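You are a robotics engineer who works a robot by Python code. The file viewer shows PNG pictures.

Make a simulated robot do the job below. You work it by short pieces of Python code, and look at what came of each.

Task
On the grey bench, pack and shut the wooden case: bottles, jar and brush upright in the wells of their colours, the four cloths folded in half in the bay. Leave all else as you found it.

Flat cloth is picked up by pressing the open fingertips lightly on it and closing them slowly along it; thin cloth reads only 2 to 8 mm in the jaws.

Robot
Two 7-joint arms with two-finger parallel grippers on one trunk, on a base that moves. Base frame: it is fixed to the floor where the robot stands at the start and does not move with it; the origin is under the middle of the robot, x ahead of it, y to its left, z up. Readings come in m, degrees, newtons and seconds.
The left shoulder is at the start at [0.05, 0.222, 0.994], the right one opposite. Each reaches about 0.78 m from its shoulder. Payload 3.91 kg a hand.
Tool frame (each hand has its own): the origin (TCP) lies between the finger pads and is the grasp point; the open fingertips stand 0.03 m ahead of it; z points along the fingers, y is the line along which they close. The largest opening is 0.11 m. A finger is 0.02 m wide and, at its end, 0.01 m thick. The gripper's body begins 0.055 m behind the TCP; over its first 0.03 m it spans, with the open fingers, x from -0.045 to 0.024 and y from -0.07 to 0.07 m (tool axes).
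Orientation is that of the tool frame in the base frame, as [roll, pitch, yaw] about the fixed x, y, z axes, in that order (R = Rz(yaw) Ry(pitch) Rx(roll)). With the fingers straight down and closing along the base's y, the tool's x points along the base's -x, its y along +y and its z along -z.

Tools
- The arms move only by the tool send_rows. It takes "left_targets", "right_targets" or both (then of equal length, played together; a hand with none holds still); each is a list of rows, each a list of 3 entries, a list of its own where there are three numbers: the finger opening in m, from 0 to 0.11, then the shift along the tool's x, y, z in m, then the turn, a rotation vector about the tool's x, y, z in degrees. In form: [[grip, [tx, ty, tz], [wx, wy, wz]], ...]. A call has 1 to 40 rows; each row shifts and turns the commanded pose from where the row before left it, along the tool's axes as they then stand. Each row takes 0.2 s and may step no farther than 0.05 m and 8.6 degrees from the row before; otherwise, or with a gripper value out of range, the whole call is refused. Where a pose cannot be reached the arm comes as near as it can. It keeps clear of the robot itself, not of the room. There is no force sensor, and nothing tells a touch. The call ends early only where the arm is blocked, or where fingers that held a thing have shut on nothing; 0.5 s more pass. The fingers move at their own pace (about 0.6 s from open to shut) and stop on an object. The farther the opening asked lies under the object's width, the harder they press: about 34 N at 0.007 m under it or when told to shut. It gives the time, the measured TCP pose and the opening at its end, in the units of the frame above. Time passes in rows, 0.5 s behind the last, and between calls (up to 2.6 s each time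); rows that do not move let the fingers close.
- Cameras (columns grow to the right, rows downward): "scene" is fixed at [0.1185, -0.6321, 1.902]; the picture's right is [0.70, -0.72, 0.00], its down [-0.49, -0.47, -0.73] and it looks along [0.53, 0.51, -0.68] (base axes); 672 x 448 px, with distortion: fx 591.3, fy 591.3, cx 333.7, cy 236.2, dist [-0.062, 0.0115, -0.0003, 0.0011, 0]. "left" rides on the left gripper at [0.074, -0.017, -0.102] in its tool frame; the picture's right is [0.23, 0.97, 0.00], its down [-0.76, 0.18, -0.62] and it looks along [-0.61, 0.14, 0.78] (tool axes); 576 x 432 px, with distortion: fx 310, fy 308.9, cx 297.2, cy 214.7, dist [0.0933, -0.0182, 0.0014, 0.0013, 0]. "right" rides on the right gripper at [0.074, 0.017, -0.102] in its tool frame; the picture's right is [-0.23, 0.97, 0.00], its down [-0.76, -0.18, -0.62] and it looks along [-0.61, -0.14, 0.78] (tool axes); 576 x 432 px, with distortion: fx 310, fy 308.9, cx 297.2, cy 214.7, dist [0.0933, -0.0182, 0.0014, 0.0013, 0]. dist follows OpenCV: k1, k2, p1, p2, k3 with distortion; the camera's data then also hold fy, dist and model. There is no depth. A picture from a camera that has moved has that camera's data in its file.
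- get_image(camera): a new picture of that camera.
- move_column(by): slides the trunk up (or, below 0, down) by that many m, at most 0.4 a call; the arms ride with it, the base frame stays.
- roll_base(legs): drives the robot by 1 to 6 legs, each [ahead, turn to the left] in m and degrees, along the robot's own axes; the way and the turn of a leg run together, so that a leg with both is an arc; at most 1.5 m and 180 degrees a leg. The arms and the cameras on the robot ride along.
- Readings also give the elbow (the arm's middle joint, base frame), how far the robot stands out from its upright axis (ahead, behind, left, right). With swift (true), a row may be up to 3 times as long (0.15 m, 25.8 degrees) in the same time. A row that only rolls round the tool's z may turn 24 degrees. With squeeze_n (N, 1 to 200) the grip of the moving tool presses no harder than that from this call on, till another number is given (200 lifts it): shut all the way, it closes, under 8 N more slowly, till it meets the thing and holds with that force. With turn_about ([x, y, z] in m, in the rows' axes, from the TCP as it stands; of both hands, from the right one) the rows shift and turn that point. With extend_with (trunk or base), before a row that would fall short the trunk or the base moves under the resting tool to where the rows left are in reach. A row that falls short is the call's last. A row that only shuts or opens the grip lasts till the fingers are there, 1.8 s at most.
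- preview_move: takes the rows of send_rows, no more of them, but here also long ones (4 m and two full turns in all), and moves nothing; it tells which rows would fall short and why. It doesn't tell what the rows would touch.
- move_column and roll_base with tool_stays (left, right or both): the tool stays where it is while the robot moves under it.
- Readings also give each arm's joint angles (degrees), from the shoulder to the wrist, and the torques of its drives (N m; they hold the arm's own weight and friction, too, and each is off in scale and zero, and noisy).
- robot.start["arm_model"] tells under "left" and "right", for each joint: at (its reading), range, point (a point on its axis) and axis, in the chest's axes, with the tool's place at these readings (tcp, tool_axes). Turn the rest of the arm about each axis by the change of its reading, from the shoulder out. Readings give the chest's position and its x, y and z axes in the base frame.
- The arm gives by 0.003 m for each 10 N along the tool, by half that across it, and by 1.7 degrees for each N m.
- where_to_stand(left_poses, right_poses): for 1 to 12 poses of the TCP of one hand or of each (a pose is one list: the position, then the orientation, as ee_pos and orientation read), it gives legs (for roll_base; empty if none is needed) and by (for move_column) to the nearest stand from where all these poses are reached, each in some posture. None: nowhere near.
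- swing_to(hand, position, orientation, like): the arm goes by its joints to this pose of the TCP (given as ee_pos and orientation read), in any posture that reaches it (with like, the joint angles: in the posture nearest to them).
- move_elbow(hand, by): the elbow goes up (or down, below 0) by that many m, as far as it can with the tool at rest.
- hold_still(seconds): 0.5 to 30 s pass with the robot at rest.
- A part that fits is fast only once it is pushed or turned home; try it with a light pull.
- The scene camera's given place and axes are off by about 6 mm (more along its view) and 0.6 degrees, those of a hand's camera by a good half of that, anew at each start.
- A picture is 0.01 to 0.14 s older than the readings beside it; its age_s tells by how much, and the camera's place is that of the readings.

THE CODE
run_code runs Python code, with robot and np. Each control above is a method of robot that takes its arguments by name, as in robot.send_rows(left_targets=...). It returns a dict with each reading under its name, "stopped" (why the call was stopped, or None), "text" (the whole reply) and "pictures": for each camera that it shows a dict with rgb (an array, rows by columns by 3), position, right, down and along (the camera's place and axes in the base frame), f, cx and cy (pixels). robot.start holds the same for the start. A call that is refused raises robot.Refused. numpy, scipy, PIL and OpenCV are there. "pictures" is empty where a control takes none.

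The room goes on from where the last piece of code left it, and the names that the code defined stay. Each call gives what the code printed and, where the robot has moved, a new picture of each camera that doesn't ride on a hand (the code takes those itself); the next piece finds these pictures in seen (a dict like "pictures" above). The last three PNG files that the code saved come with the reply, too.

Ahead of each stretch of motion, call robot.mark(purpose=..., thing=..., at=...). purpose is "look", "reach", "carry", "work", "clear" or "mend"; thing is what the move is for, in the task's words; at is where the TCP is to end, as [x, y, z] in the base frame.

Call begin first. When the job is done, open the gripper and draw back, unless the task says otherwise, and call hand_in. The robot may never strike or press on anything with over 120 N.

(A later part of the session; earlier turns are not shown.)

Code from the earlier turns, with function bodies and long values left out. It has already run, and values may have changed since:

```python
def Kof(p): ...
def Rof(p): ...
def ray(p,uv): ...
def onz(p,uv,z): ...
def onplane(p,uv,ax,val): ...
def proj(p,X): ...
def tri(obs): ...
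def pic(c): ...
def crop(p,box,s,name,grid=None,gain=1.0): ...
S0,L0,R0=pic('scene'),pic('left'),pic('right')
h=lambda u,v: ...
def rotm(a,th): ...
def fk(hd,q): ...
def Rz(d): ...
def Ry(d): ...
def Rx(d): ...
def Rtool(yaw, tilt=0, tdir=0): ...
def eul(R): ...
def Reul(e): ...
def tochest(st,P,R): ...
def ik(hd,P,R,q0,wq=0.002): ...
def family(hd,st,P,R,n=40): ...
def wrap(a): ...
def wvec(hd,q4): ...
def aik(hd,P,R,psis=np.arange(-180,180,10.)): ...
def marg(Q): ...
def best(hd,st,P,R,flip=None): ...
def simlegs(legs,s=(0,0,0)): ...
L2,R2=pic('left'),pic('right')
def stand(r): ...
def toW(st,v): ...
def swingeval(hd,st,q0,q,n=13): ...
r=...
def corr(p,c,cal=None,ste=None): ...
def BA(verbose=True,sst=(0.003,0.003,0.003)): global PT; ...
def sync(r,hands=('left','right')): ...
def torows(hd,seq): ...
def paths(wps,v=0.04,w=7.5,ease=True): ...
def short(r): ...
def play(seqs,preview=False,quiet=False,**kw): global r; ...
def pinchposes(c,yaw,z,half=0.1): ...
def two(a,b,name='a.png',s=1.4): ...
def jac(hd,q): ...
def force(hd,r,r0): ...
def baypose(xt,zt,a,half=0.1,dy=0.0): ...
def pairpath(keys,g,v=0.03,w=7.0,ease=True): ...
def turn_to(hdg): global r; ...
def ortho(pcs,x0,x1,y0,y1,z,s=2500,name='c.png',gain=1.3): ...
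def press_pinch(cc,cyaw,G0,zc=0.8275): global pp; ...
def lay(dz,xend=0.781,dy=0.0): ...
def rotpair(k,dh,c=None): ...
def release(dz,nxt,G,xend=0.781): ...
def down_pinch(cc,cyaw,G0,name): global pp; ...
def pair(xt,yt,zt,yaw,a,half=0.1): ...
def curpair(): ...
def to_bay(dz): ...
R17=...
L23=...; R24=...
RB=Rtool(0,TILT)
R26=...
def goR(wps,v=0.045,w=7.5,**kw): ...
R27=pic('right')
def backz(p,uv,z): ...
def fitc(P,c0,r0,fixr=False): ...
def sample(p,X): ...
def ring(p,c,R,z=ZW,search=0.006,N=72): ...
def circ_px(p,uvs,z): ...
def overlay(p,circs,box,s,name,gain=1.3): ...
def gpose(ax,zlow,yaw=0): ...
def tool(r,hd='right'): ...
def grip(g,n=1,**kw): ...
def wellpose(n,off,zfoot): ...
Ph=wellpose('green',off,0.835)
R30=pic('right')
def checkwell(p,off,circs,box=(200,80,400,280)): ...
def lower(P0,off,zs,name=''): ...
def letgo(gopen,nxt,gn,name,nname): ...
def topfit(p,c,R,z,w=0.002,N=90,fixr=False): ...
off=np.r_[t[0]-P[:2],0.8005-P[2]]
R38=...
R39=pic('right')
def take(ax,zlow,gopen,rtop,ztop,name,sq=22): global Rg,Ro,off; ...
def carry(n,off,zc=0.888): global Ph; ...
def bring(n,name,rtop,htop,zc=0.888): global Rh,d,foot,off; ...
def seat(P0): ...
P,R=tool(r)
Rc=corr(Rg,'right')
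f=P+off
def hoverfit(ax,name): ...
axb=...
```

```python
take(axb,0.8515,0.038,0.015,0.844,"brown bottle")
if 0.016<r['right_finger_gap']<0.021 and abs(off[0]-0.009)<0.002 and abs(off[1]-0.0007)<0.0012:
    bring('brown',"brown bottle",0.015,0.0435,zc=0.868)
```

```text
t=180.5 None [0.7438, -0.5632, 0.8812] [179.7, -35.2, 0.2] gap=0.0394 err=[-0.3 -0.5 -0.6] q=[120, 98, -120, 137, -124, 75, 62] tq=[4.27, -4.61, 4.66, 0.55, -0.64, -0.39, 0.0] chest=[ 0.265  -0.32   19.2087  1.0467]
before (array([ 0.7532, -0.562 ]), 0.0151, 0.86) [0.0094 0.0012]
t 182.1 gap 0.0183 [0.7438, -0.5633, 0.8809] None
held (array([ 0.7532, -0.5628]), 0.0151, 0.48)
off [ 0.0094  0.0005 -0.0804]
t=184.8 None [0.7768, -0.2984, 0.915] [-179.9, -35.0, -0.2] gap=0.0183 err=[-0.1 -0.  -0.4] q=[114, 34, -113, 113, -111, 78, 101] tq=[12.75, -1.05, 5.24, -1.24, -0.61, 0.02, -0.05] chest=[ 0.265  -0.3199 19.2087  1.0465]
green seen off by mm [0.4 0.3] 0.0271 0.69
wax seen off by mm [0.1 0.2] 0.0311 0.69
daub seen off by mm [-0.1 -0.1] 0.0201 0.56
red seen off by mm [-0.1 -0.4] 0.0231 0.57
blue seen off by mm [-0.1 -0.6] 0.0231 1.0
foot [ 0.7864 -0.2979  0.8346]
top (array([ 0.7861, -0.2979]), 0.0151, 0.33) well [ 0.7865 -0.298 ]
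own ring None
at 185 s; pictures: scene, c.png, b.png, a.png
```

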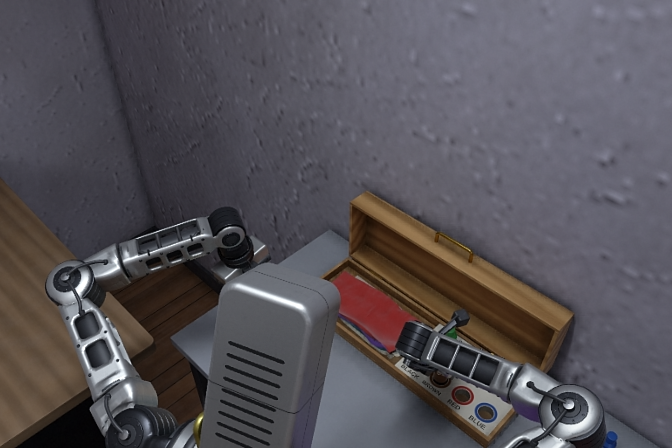

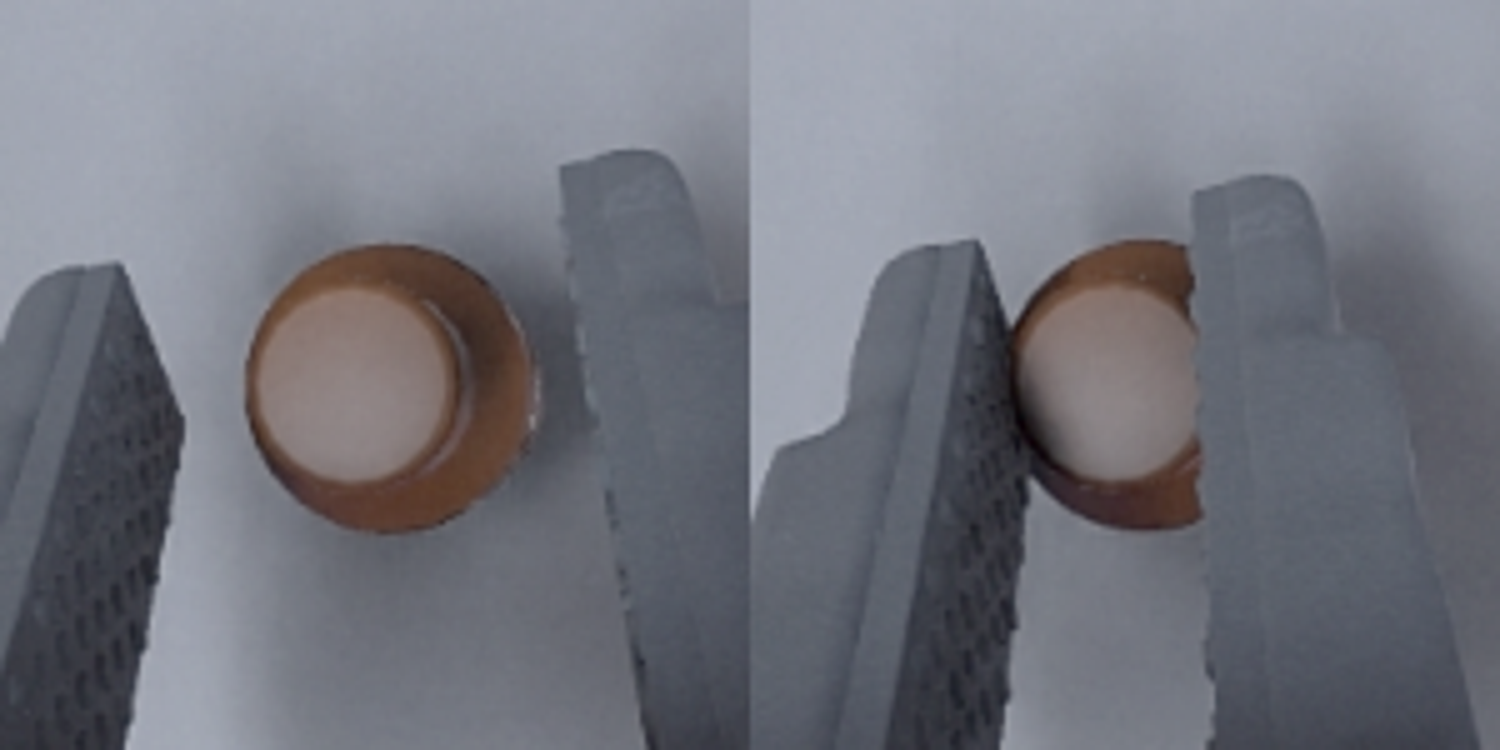

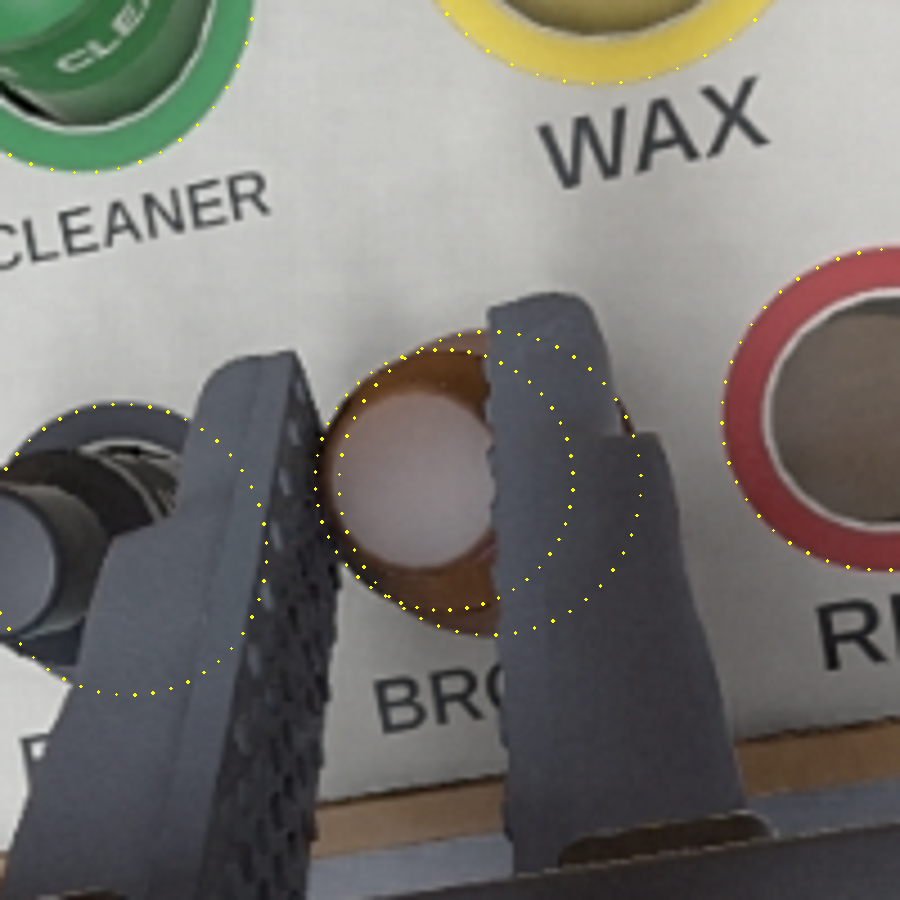

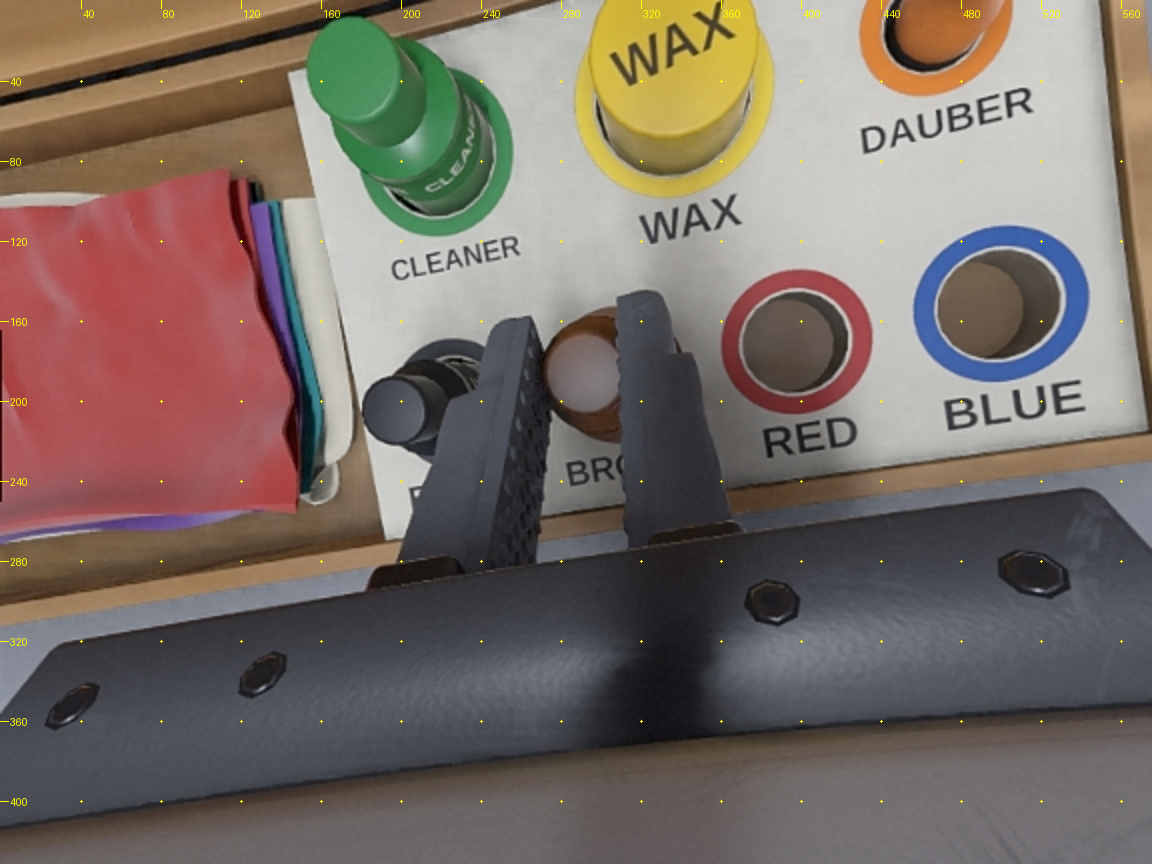

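```python
axr=circ_px(corr(R17,'right'),[(479,249),(483,243),(491,238.7),(500,237.8),(504,239.7)],0.8005);print(axr)
axr2=circ_px(corr(R39,'right'),[(311.5,275),(318,263.5),(330,260),(340,263),(345.5,269)],0.8005);print(axr2)
axr=np.array([0.7725,-0.8265]) if abs(axr2[1]-0.015)>0.003 else axr2[0]
if seat(Ph+np.array([0.0003,-0.0001,0])):
    Pg=gpose(axr,0.8515)+[0.002,-0.001,0]
    letgo(0.034,[(Pg+[-0.006,0.05,0.06],RB),(Pg+[-0.005,0.0,0.035],RB)],0.042,"brown bottle","red bottle")
    axr=hoverfit(axr,'red')
```

```text
(array([ 0.7763, -0.8303]), 0.0146)
(array([ 0.7747, -0.8295]), 0.0142)
foot cmd 0.8220 at 0.8214 err [-0.  -0.8 -0.6] F -0.1 gap 0.0183 ori [-180.0, -35.0, -0.1] None
foot cmd 0.8070 at 0.8084 err [-0.1 -0.5  1.4] F 4.1 gap 0.0183 ori [179.9, -35.2, 0.0] None
open 0.0335 None
t=190.9 None [0.7603, -0.8312, 0.916] [-179.9, -34.8, 0.2] gap=0.0425 err=[-0.4 -0.7 -0.8] q=[132, 119, -105, 98, -105, 80, -3] tq=[1.03, -9.19, 5.22, 2.38, -0.05, -0.62, 0.03] chest=[ 0.2651 -0.3199 19.2087  1.0472]
red (array([ 0.7745, -0.8298]), 0.015, 0.94)
at 191 s; pictures: scene, c.png, a.png, b.png
```

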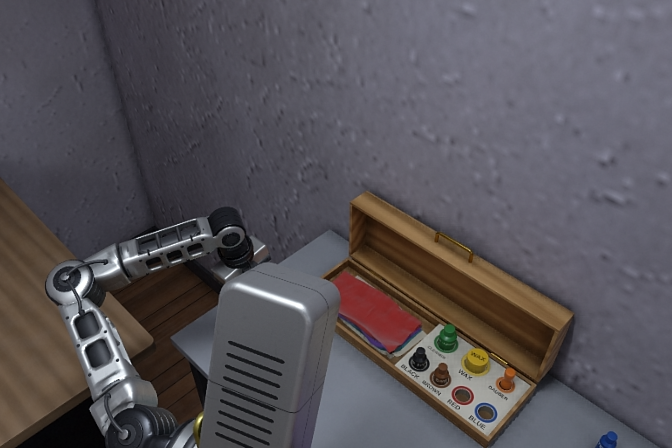

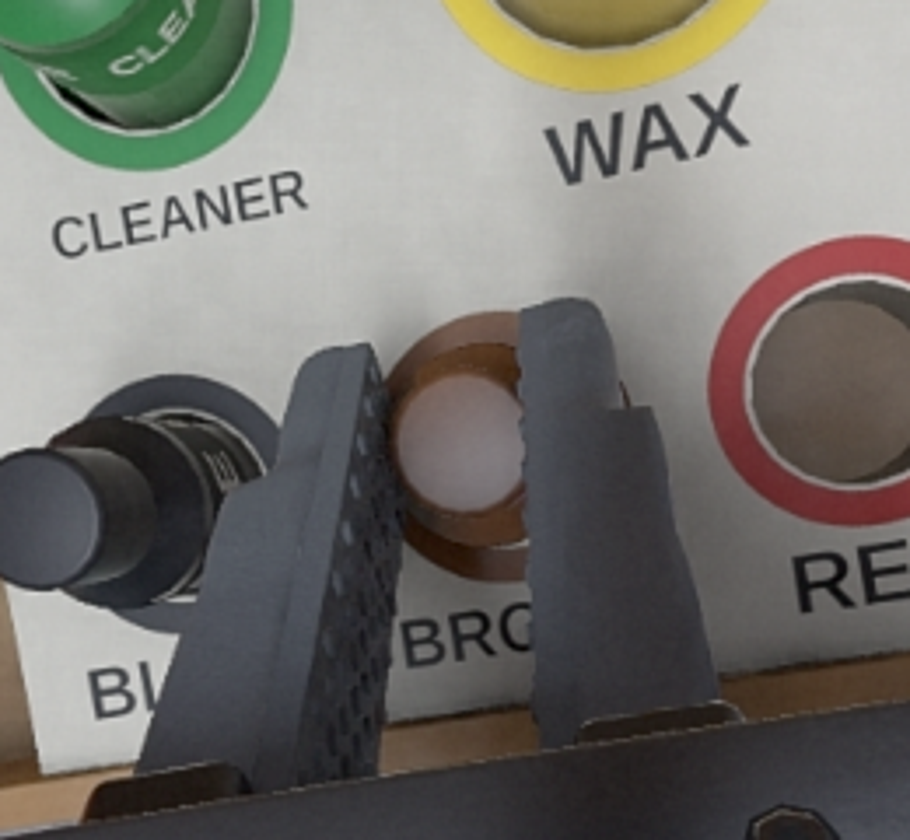

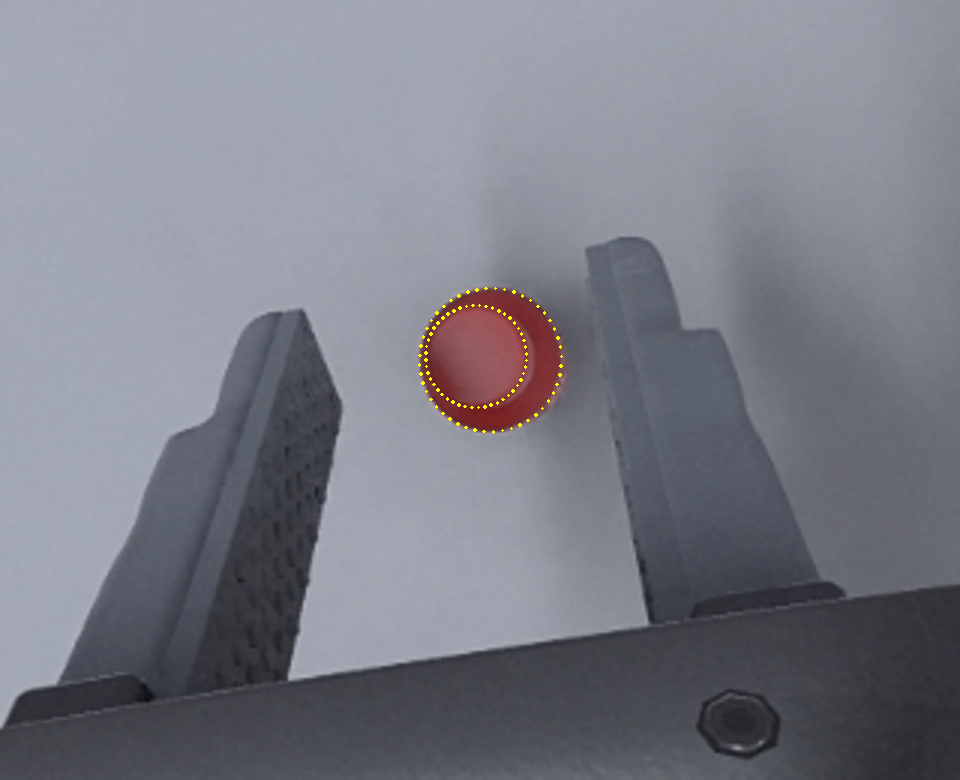

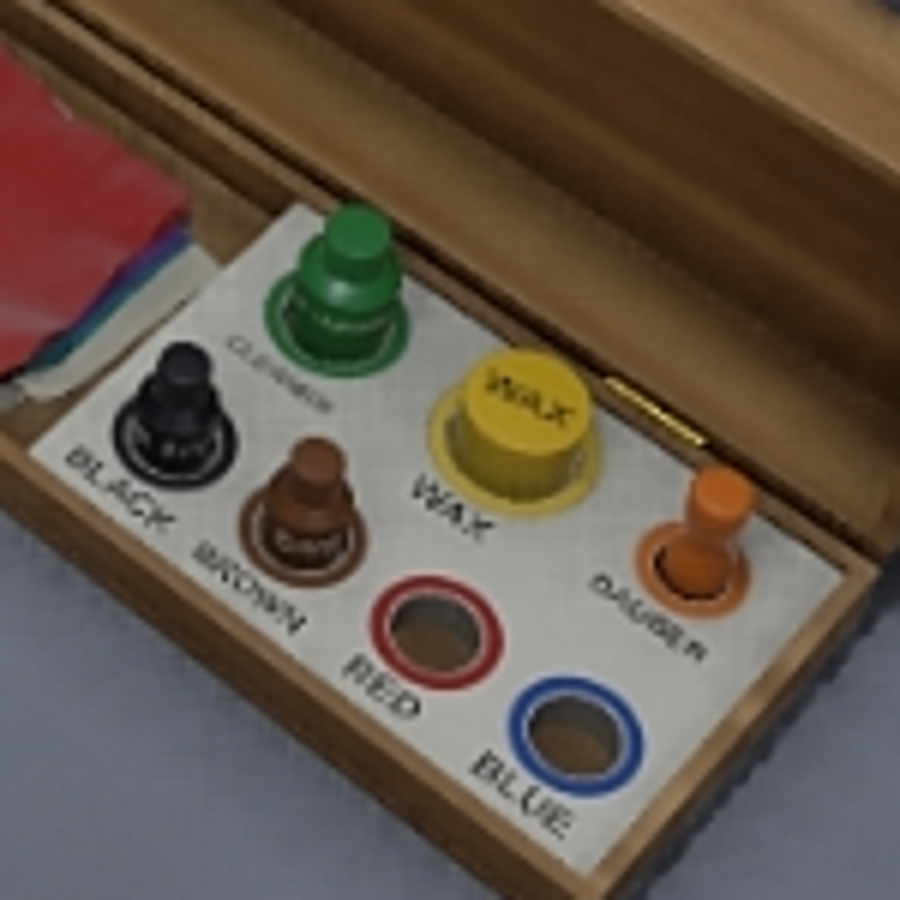

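```python
take(axr,0.8515,0.038,0.015,0.844,"red bottle")
if 0.016<r['right_finger_gap']<0.021 and abs(off[0]-0.009)<0.002 and abs(off[1]-0.0007)<0.0012:
    bring('red',"red bottle",0.015,0.0435,zc=0.868)
```

```text
t=191.9 None [0.7656, -0.8314, 0.8809] [-180.0, -34.8, 0.2] gap=0.0394 err=[ 0.1 -0.8 -0.9] q=[133, 120, -111, 97, -107, 74, -4] tq=[1.06, -8.84, 5.65, 2.28, -0.01, -0.66, -0.04] chest=[ 0.2651 -0.32   19.2087  1.0477]
before (array([ 0.7747, -0.8299]), 0.0151, 0.92) [0.0091 0.0015]
t 193.5 gap 0.0183 [0.7655, -0.8315, 0.8809] None
held (array([ 0.7746, -0.8311]), 0.0151, 0.46)
off [ 0.0091  0.0004 -0.0804]
t=197.1 None [0.776, -0.3566, 0.9146] [179.9, -34.9, 0.2] gap=0.0183 err=[-0.4 -0.2 -0.8] q=[117, 46, -116, 121, -113, 77, 97] tq=[11.78, -0.88, 5.59, -1.31, -0.54, -0.04, -0.04] chest=[ 0.2651 -0.32   19.2087  1.0474]
green seen off by mm [0.5 0.5] 0.027 0.69
wax seen off by mm [0.3 0.4] 0.0311 0.69
daub seen off by mm [-0.   0.2] 0.0201 0.81
black seen off by mm [0.3 0.5] 0.0231 0.69
blue seen off by mm [ 0.1 -0.3] 0.0231 0.54
foot [ 0.7852 -0.3563  0.8342]
top (array([ 0.7851, -0.356 ]), 0.0151, 0.39) well [ 0.7858 -0.356 ]
own ring None
at 197 s; pictures: scene, c.png, b.png, a.png
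```

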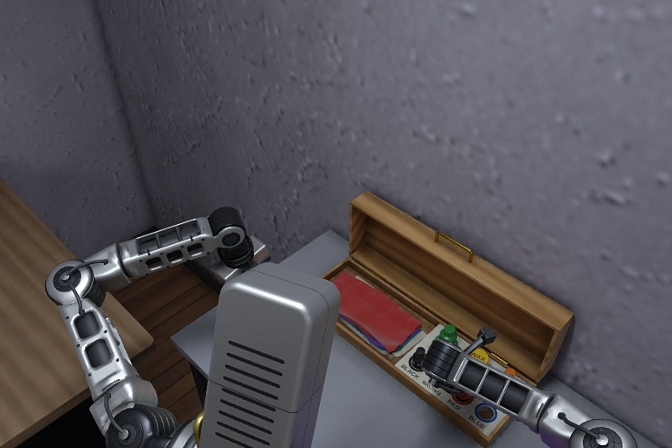

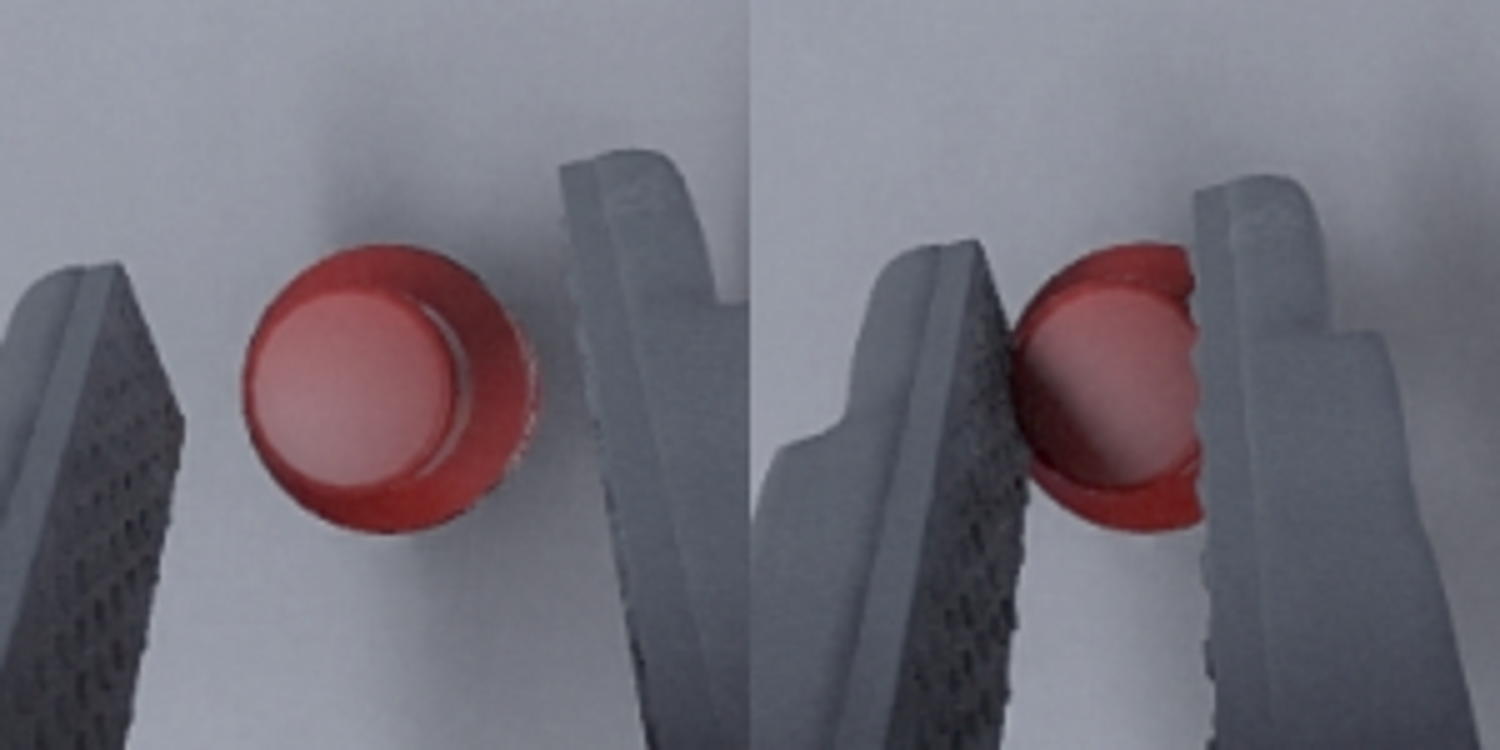

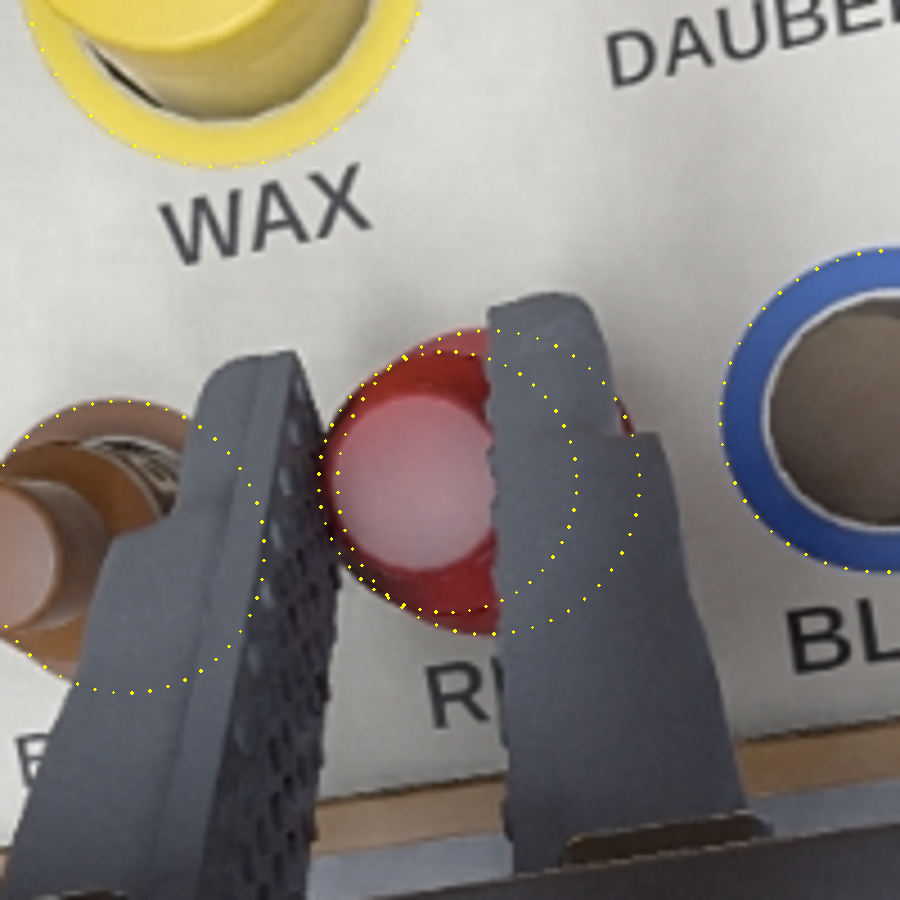

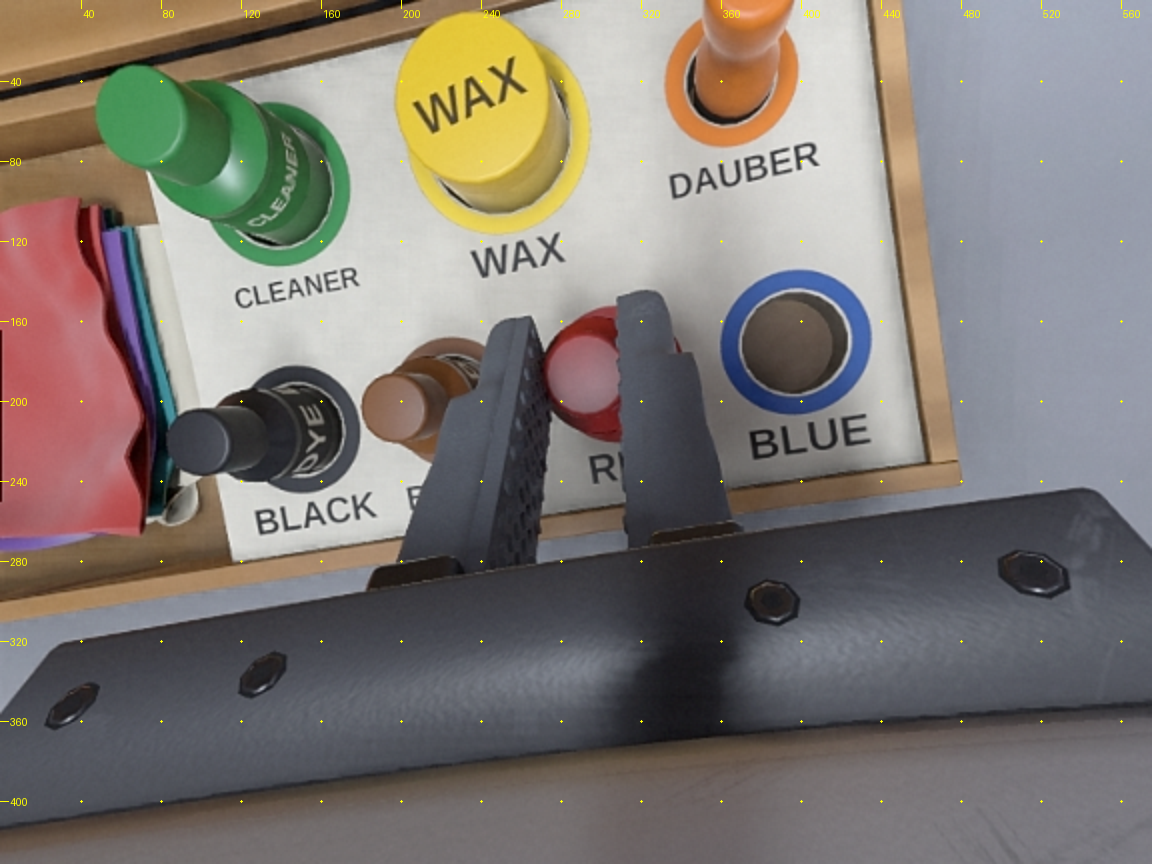

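```python
axu=np.array([0.886,-0.6288])
if seat(Ph+np.array([0.0006,0.0002,0])):
    Pg=gpose(axu,0.8515)+[0.002,-0.001,0]
    letgo(0.034,[(Pg+[-0.025,0.04,0.055],RB),(Pg+[-0.005,0.0,0.035],RB)],0.042,"red bottle","blue bottle")
    axu=hoverfit(axu,'blue')
```

```text
foot cmd 0.8220 at 0.8213 err [-0.6 -0.5 -0.7] F 0.9 gap 0.0183 ori [179.9, -34.9, 0.3] None
foot cmd 0.8070 at 0.8086 err [-0.7 -0.3  1.6] F 5.8 gap 0.0183 ori [179.8, -35.1, 0.3] None
open 0.0335 None
t=201.9 None [0.8718, -0.6307, 0.9157] [-179.9, -35.1, 0.0] gap=0.0413 err=[-0.2 -0.9 -1.1] q=[122, 86, -119, 103, -109, 64, 40] tq=[8.38, -6.45, 6.07, 0.39, -0.46, -0.38, 0.06] chest=[ 0.265  -0.3199 19.2087  1.0465]
blue (array([ 0.8856, -0.6287]), 0.0152, 0.82)
at 202 s; pictures: scene, c.png, a.png, b.png
```

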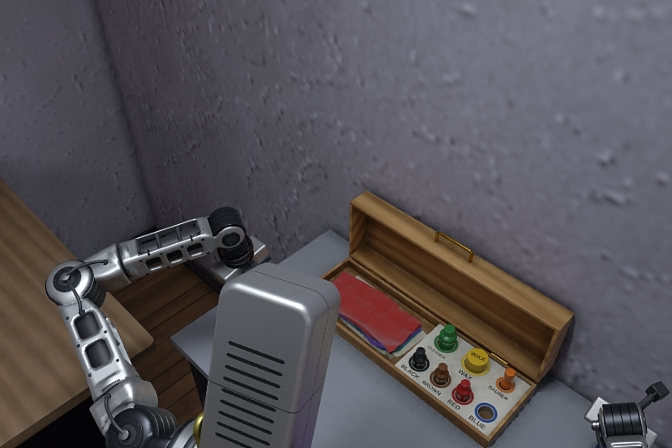

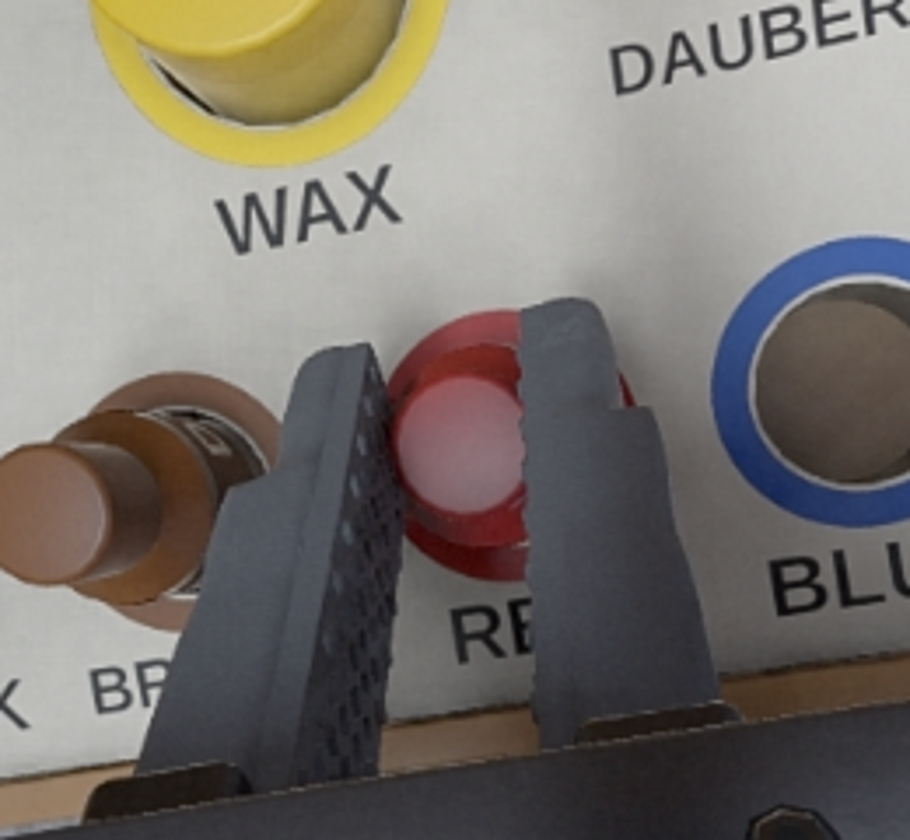

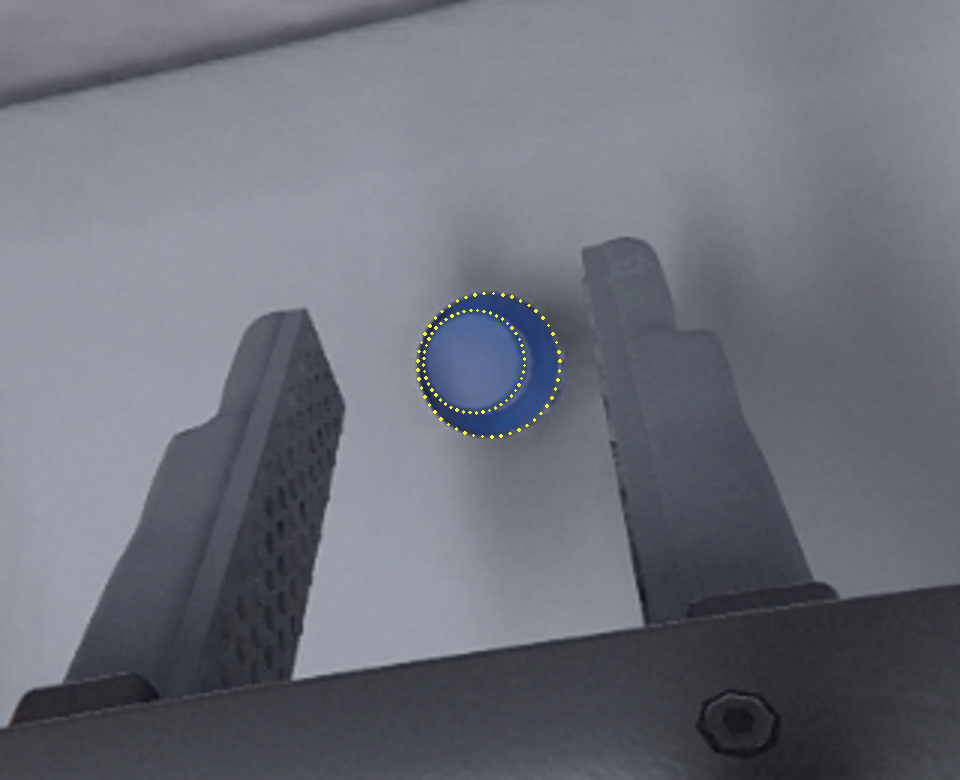

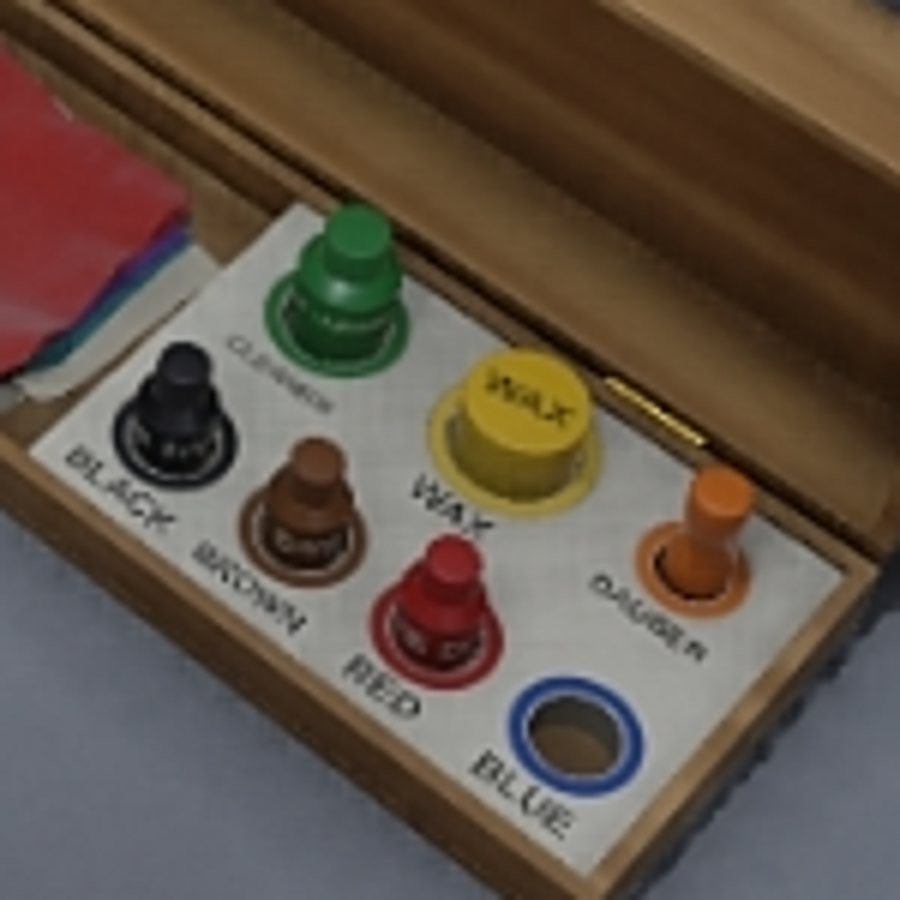

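```python
take(axu+[0,0.0005],0.8520,0.038,0.015,0.844,"blue bottle")
if 0.016<r['right_finger_gap']<0.021 and abs(off[0]-0.009)<0.002 and abs(off[1]-0.0007)<0.0012:
    bring('blue',"blue bottle",0.015,0.0435,zc=0.868)
```

```text
t=203.0 None [0.8759, -0.6295, 0.8815] [180.0, -35.1, 0.1] gap=0.0386 err=[-0.7 -0.5 -0.8] q=[117, 86, -121, 102, -112, 58, 42] tq=[7.76, -4.55, 6.13, 0.44, -0.41, -0.41, 0.02] chest=[ 0.2651 -0.3199 19.2087  1.0465]
before (array([ 0.8855, -0.6288]), 0.0152, 0.8) [0.0096 0.0007]
t 204.6 gap 0.0183 [0.8758, -0.6297, 0.8815] None
held (array([ 0.8856, -0.6292]), 0.0152, 0.46)
off [ 0.0098  0.0005 -0.081 ]
t=207.2 None [0.7749, -0.4143, 0.9145] [180.0, -35.1, 0.1] gap=0.0183 err=[-0.5  0.2 -1.5] q=[119, 58, -118, 127, -116, 77, 90] tq=[10.13, -2.2, 5.29, -0.93, -0.67, -0.08, -0.06] chest=[ 0.2651 -0.32   19.2087  1.0461]
green seen off by mm [0.3 0.2] 0.027 0.68
wax seen off by mm [0.1 0.3] 0.031 0.68
daub seen off by mm [-0.2  0.2] 0.02 0.75
black seen off by mm [0.3 0.2] 0.023 0.57
brown seen off by mm [0.2 0.1] 0.023 0.68
foot [ 0.7847 -0.4137  0.8335]
top (array([ 0.7845, -0.4141]), 0.0153, 0.4) well [ 0.785  -0.4139]
own ring None
at 207 s; pictures: scene, c.png, b.png, a.png
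```

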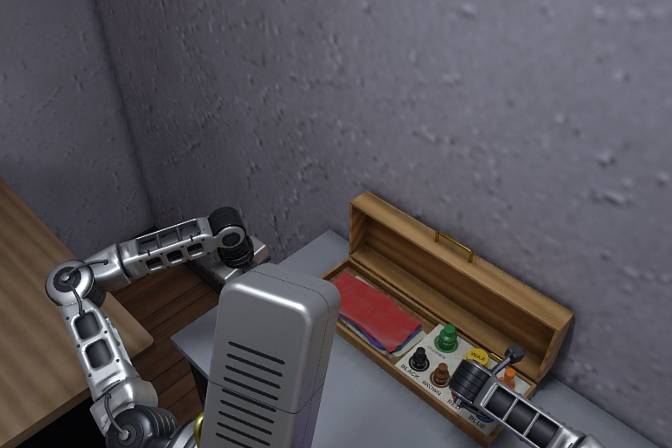

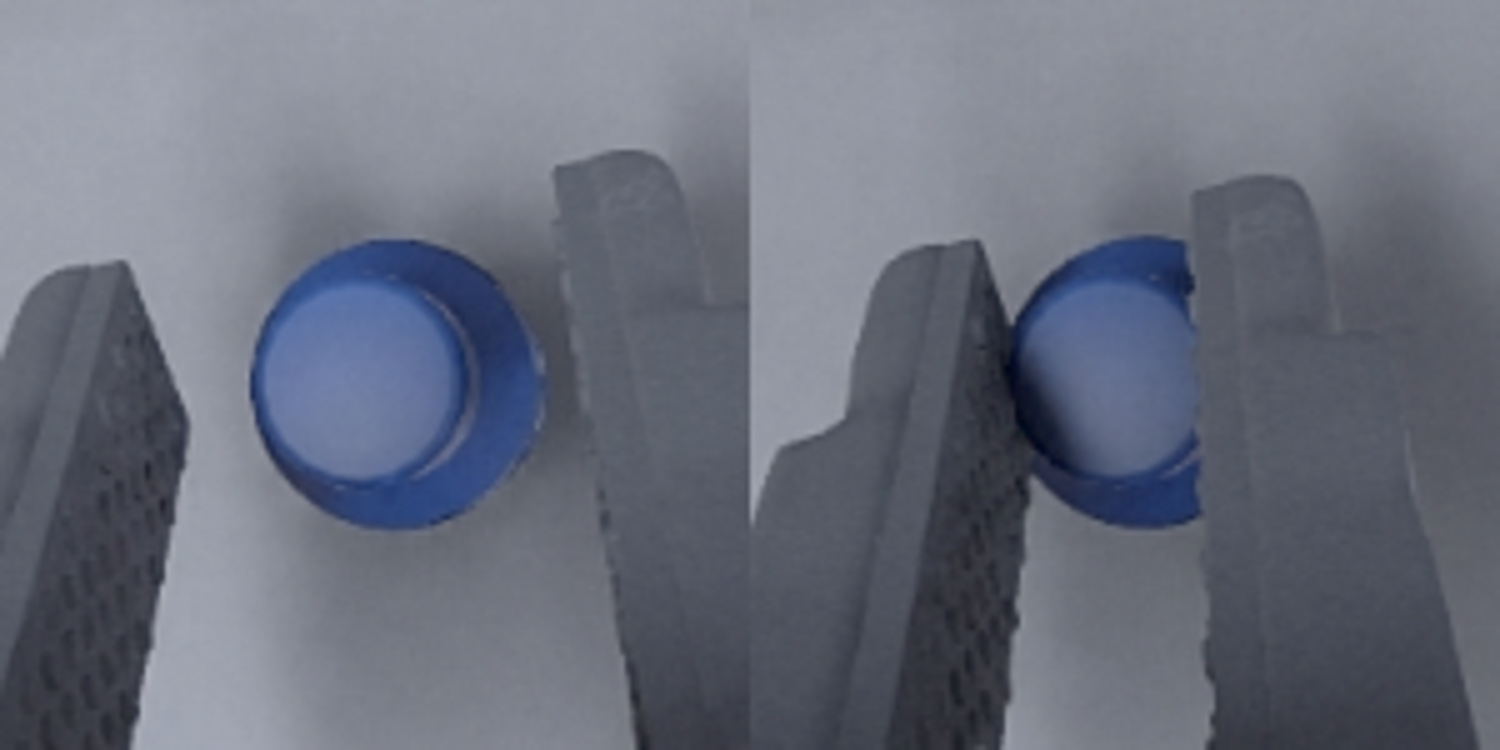

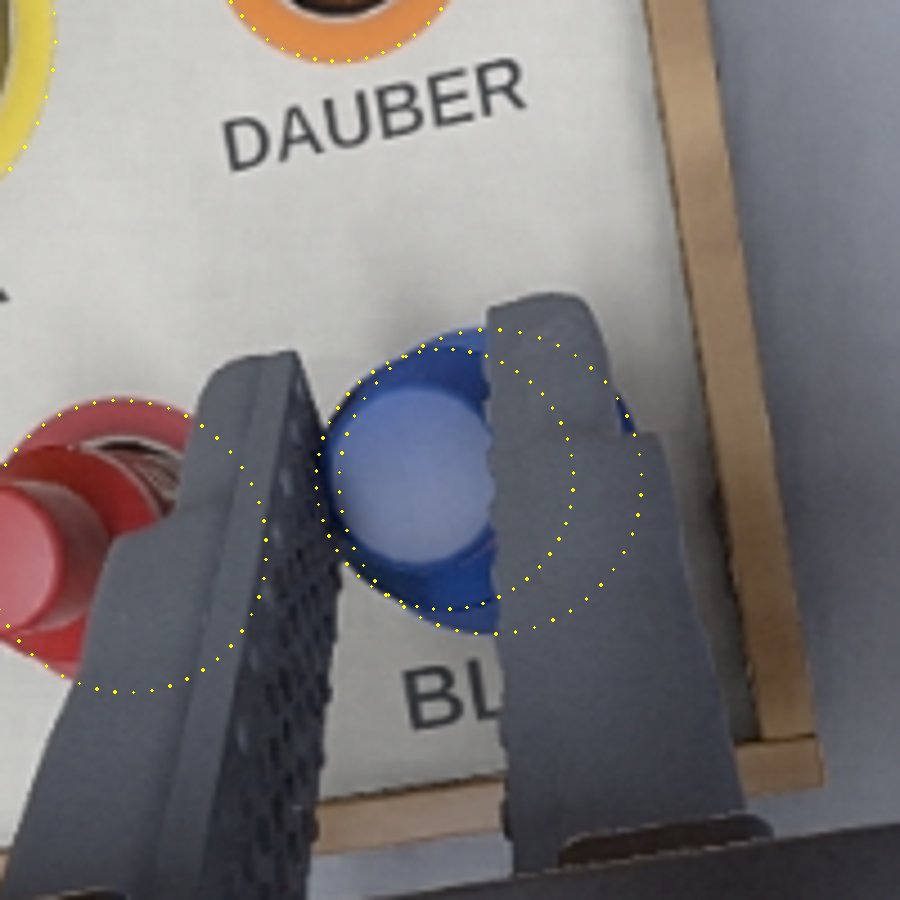

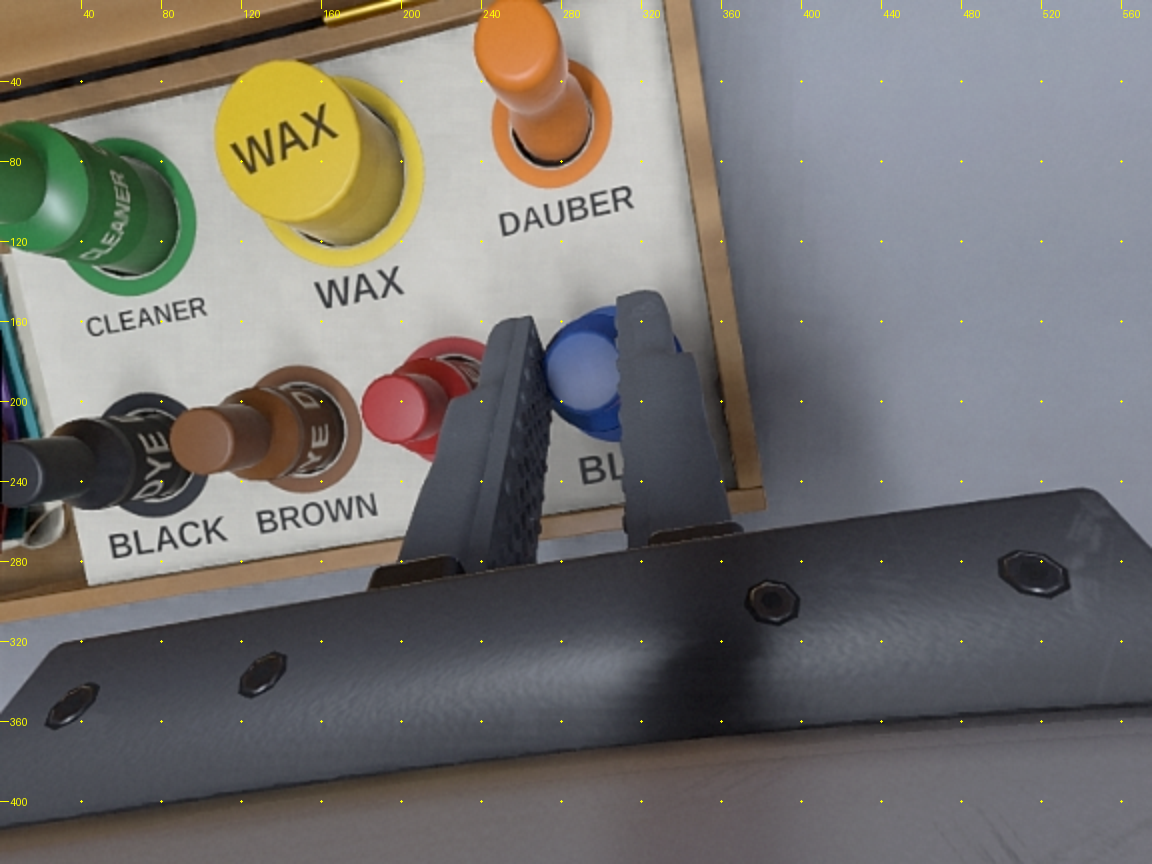

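```python
print(seat(Ph+np.array([0.0005,0.0001,0])))
print('hinge ends',tri([(corr(R26,'right'),(329.5,39)),(corr(R30,'right'),(440,89)),(corr(R38,'right'),(306,109.5)),(corr(R27,'right'),(40,132))]),
 tri([(corr(R26,'right'),(386,23.5)),(corr(R30,'right'),(516,71.5)),(corr(R38,'right'),(380,93)),(corr(R27,'right'),(90,123))]))
crop(S0,(420,220,490,275),14,'a.png',grid=5,gain=1.3)
crop(R24,(420,40,576,300),4,'b.png',grid=20,gain=1.2)
```

```text
foot cmd 0.8220 at 0.8209 err [-0.8 -0.3 -1.1] F -0.0 gap 0.0183 ori [180.0, -35.1, 0.1] None
foot cmd 0.8070 at 0.8085 err [-0.6  0.1  1.5] F 5.4 gap 0.0183 ori [179.9, -35.4, 0.2] None
True
hinge ends (array([ 0.9146, -0.3416,  0.8335]), [0.0002, 0.0001, 0.0001, 0.0003]) (array([ 0.9138, -0.3823,  0.8331]), [0.0003, 0.0003, 0.0002, 0.0001])
at 209 s; pictures: scene, c.png, a.png, b.png
```

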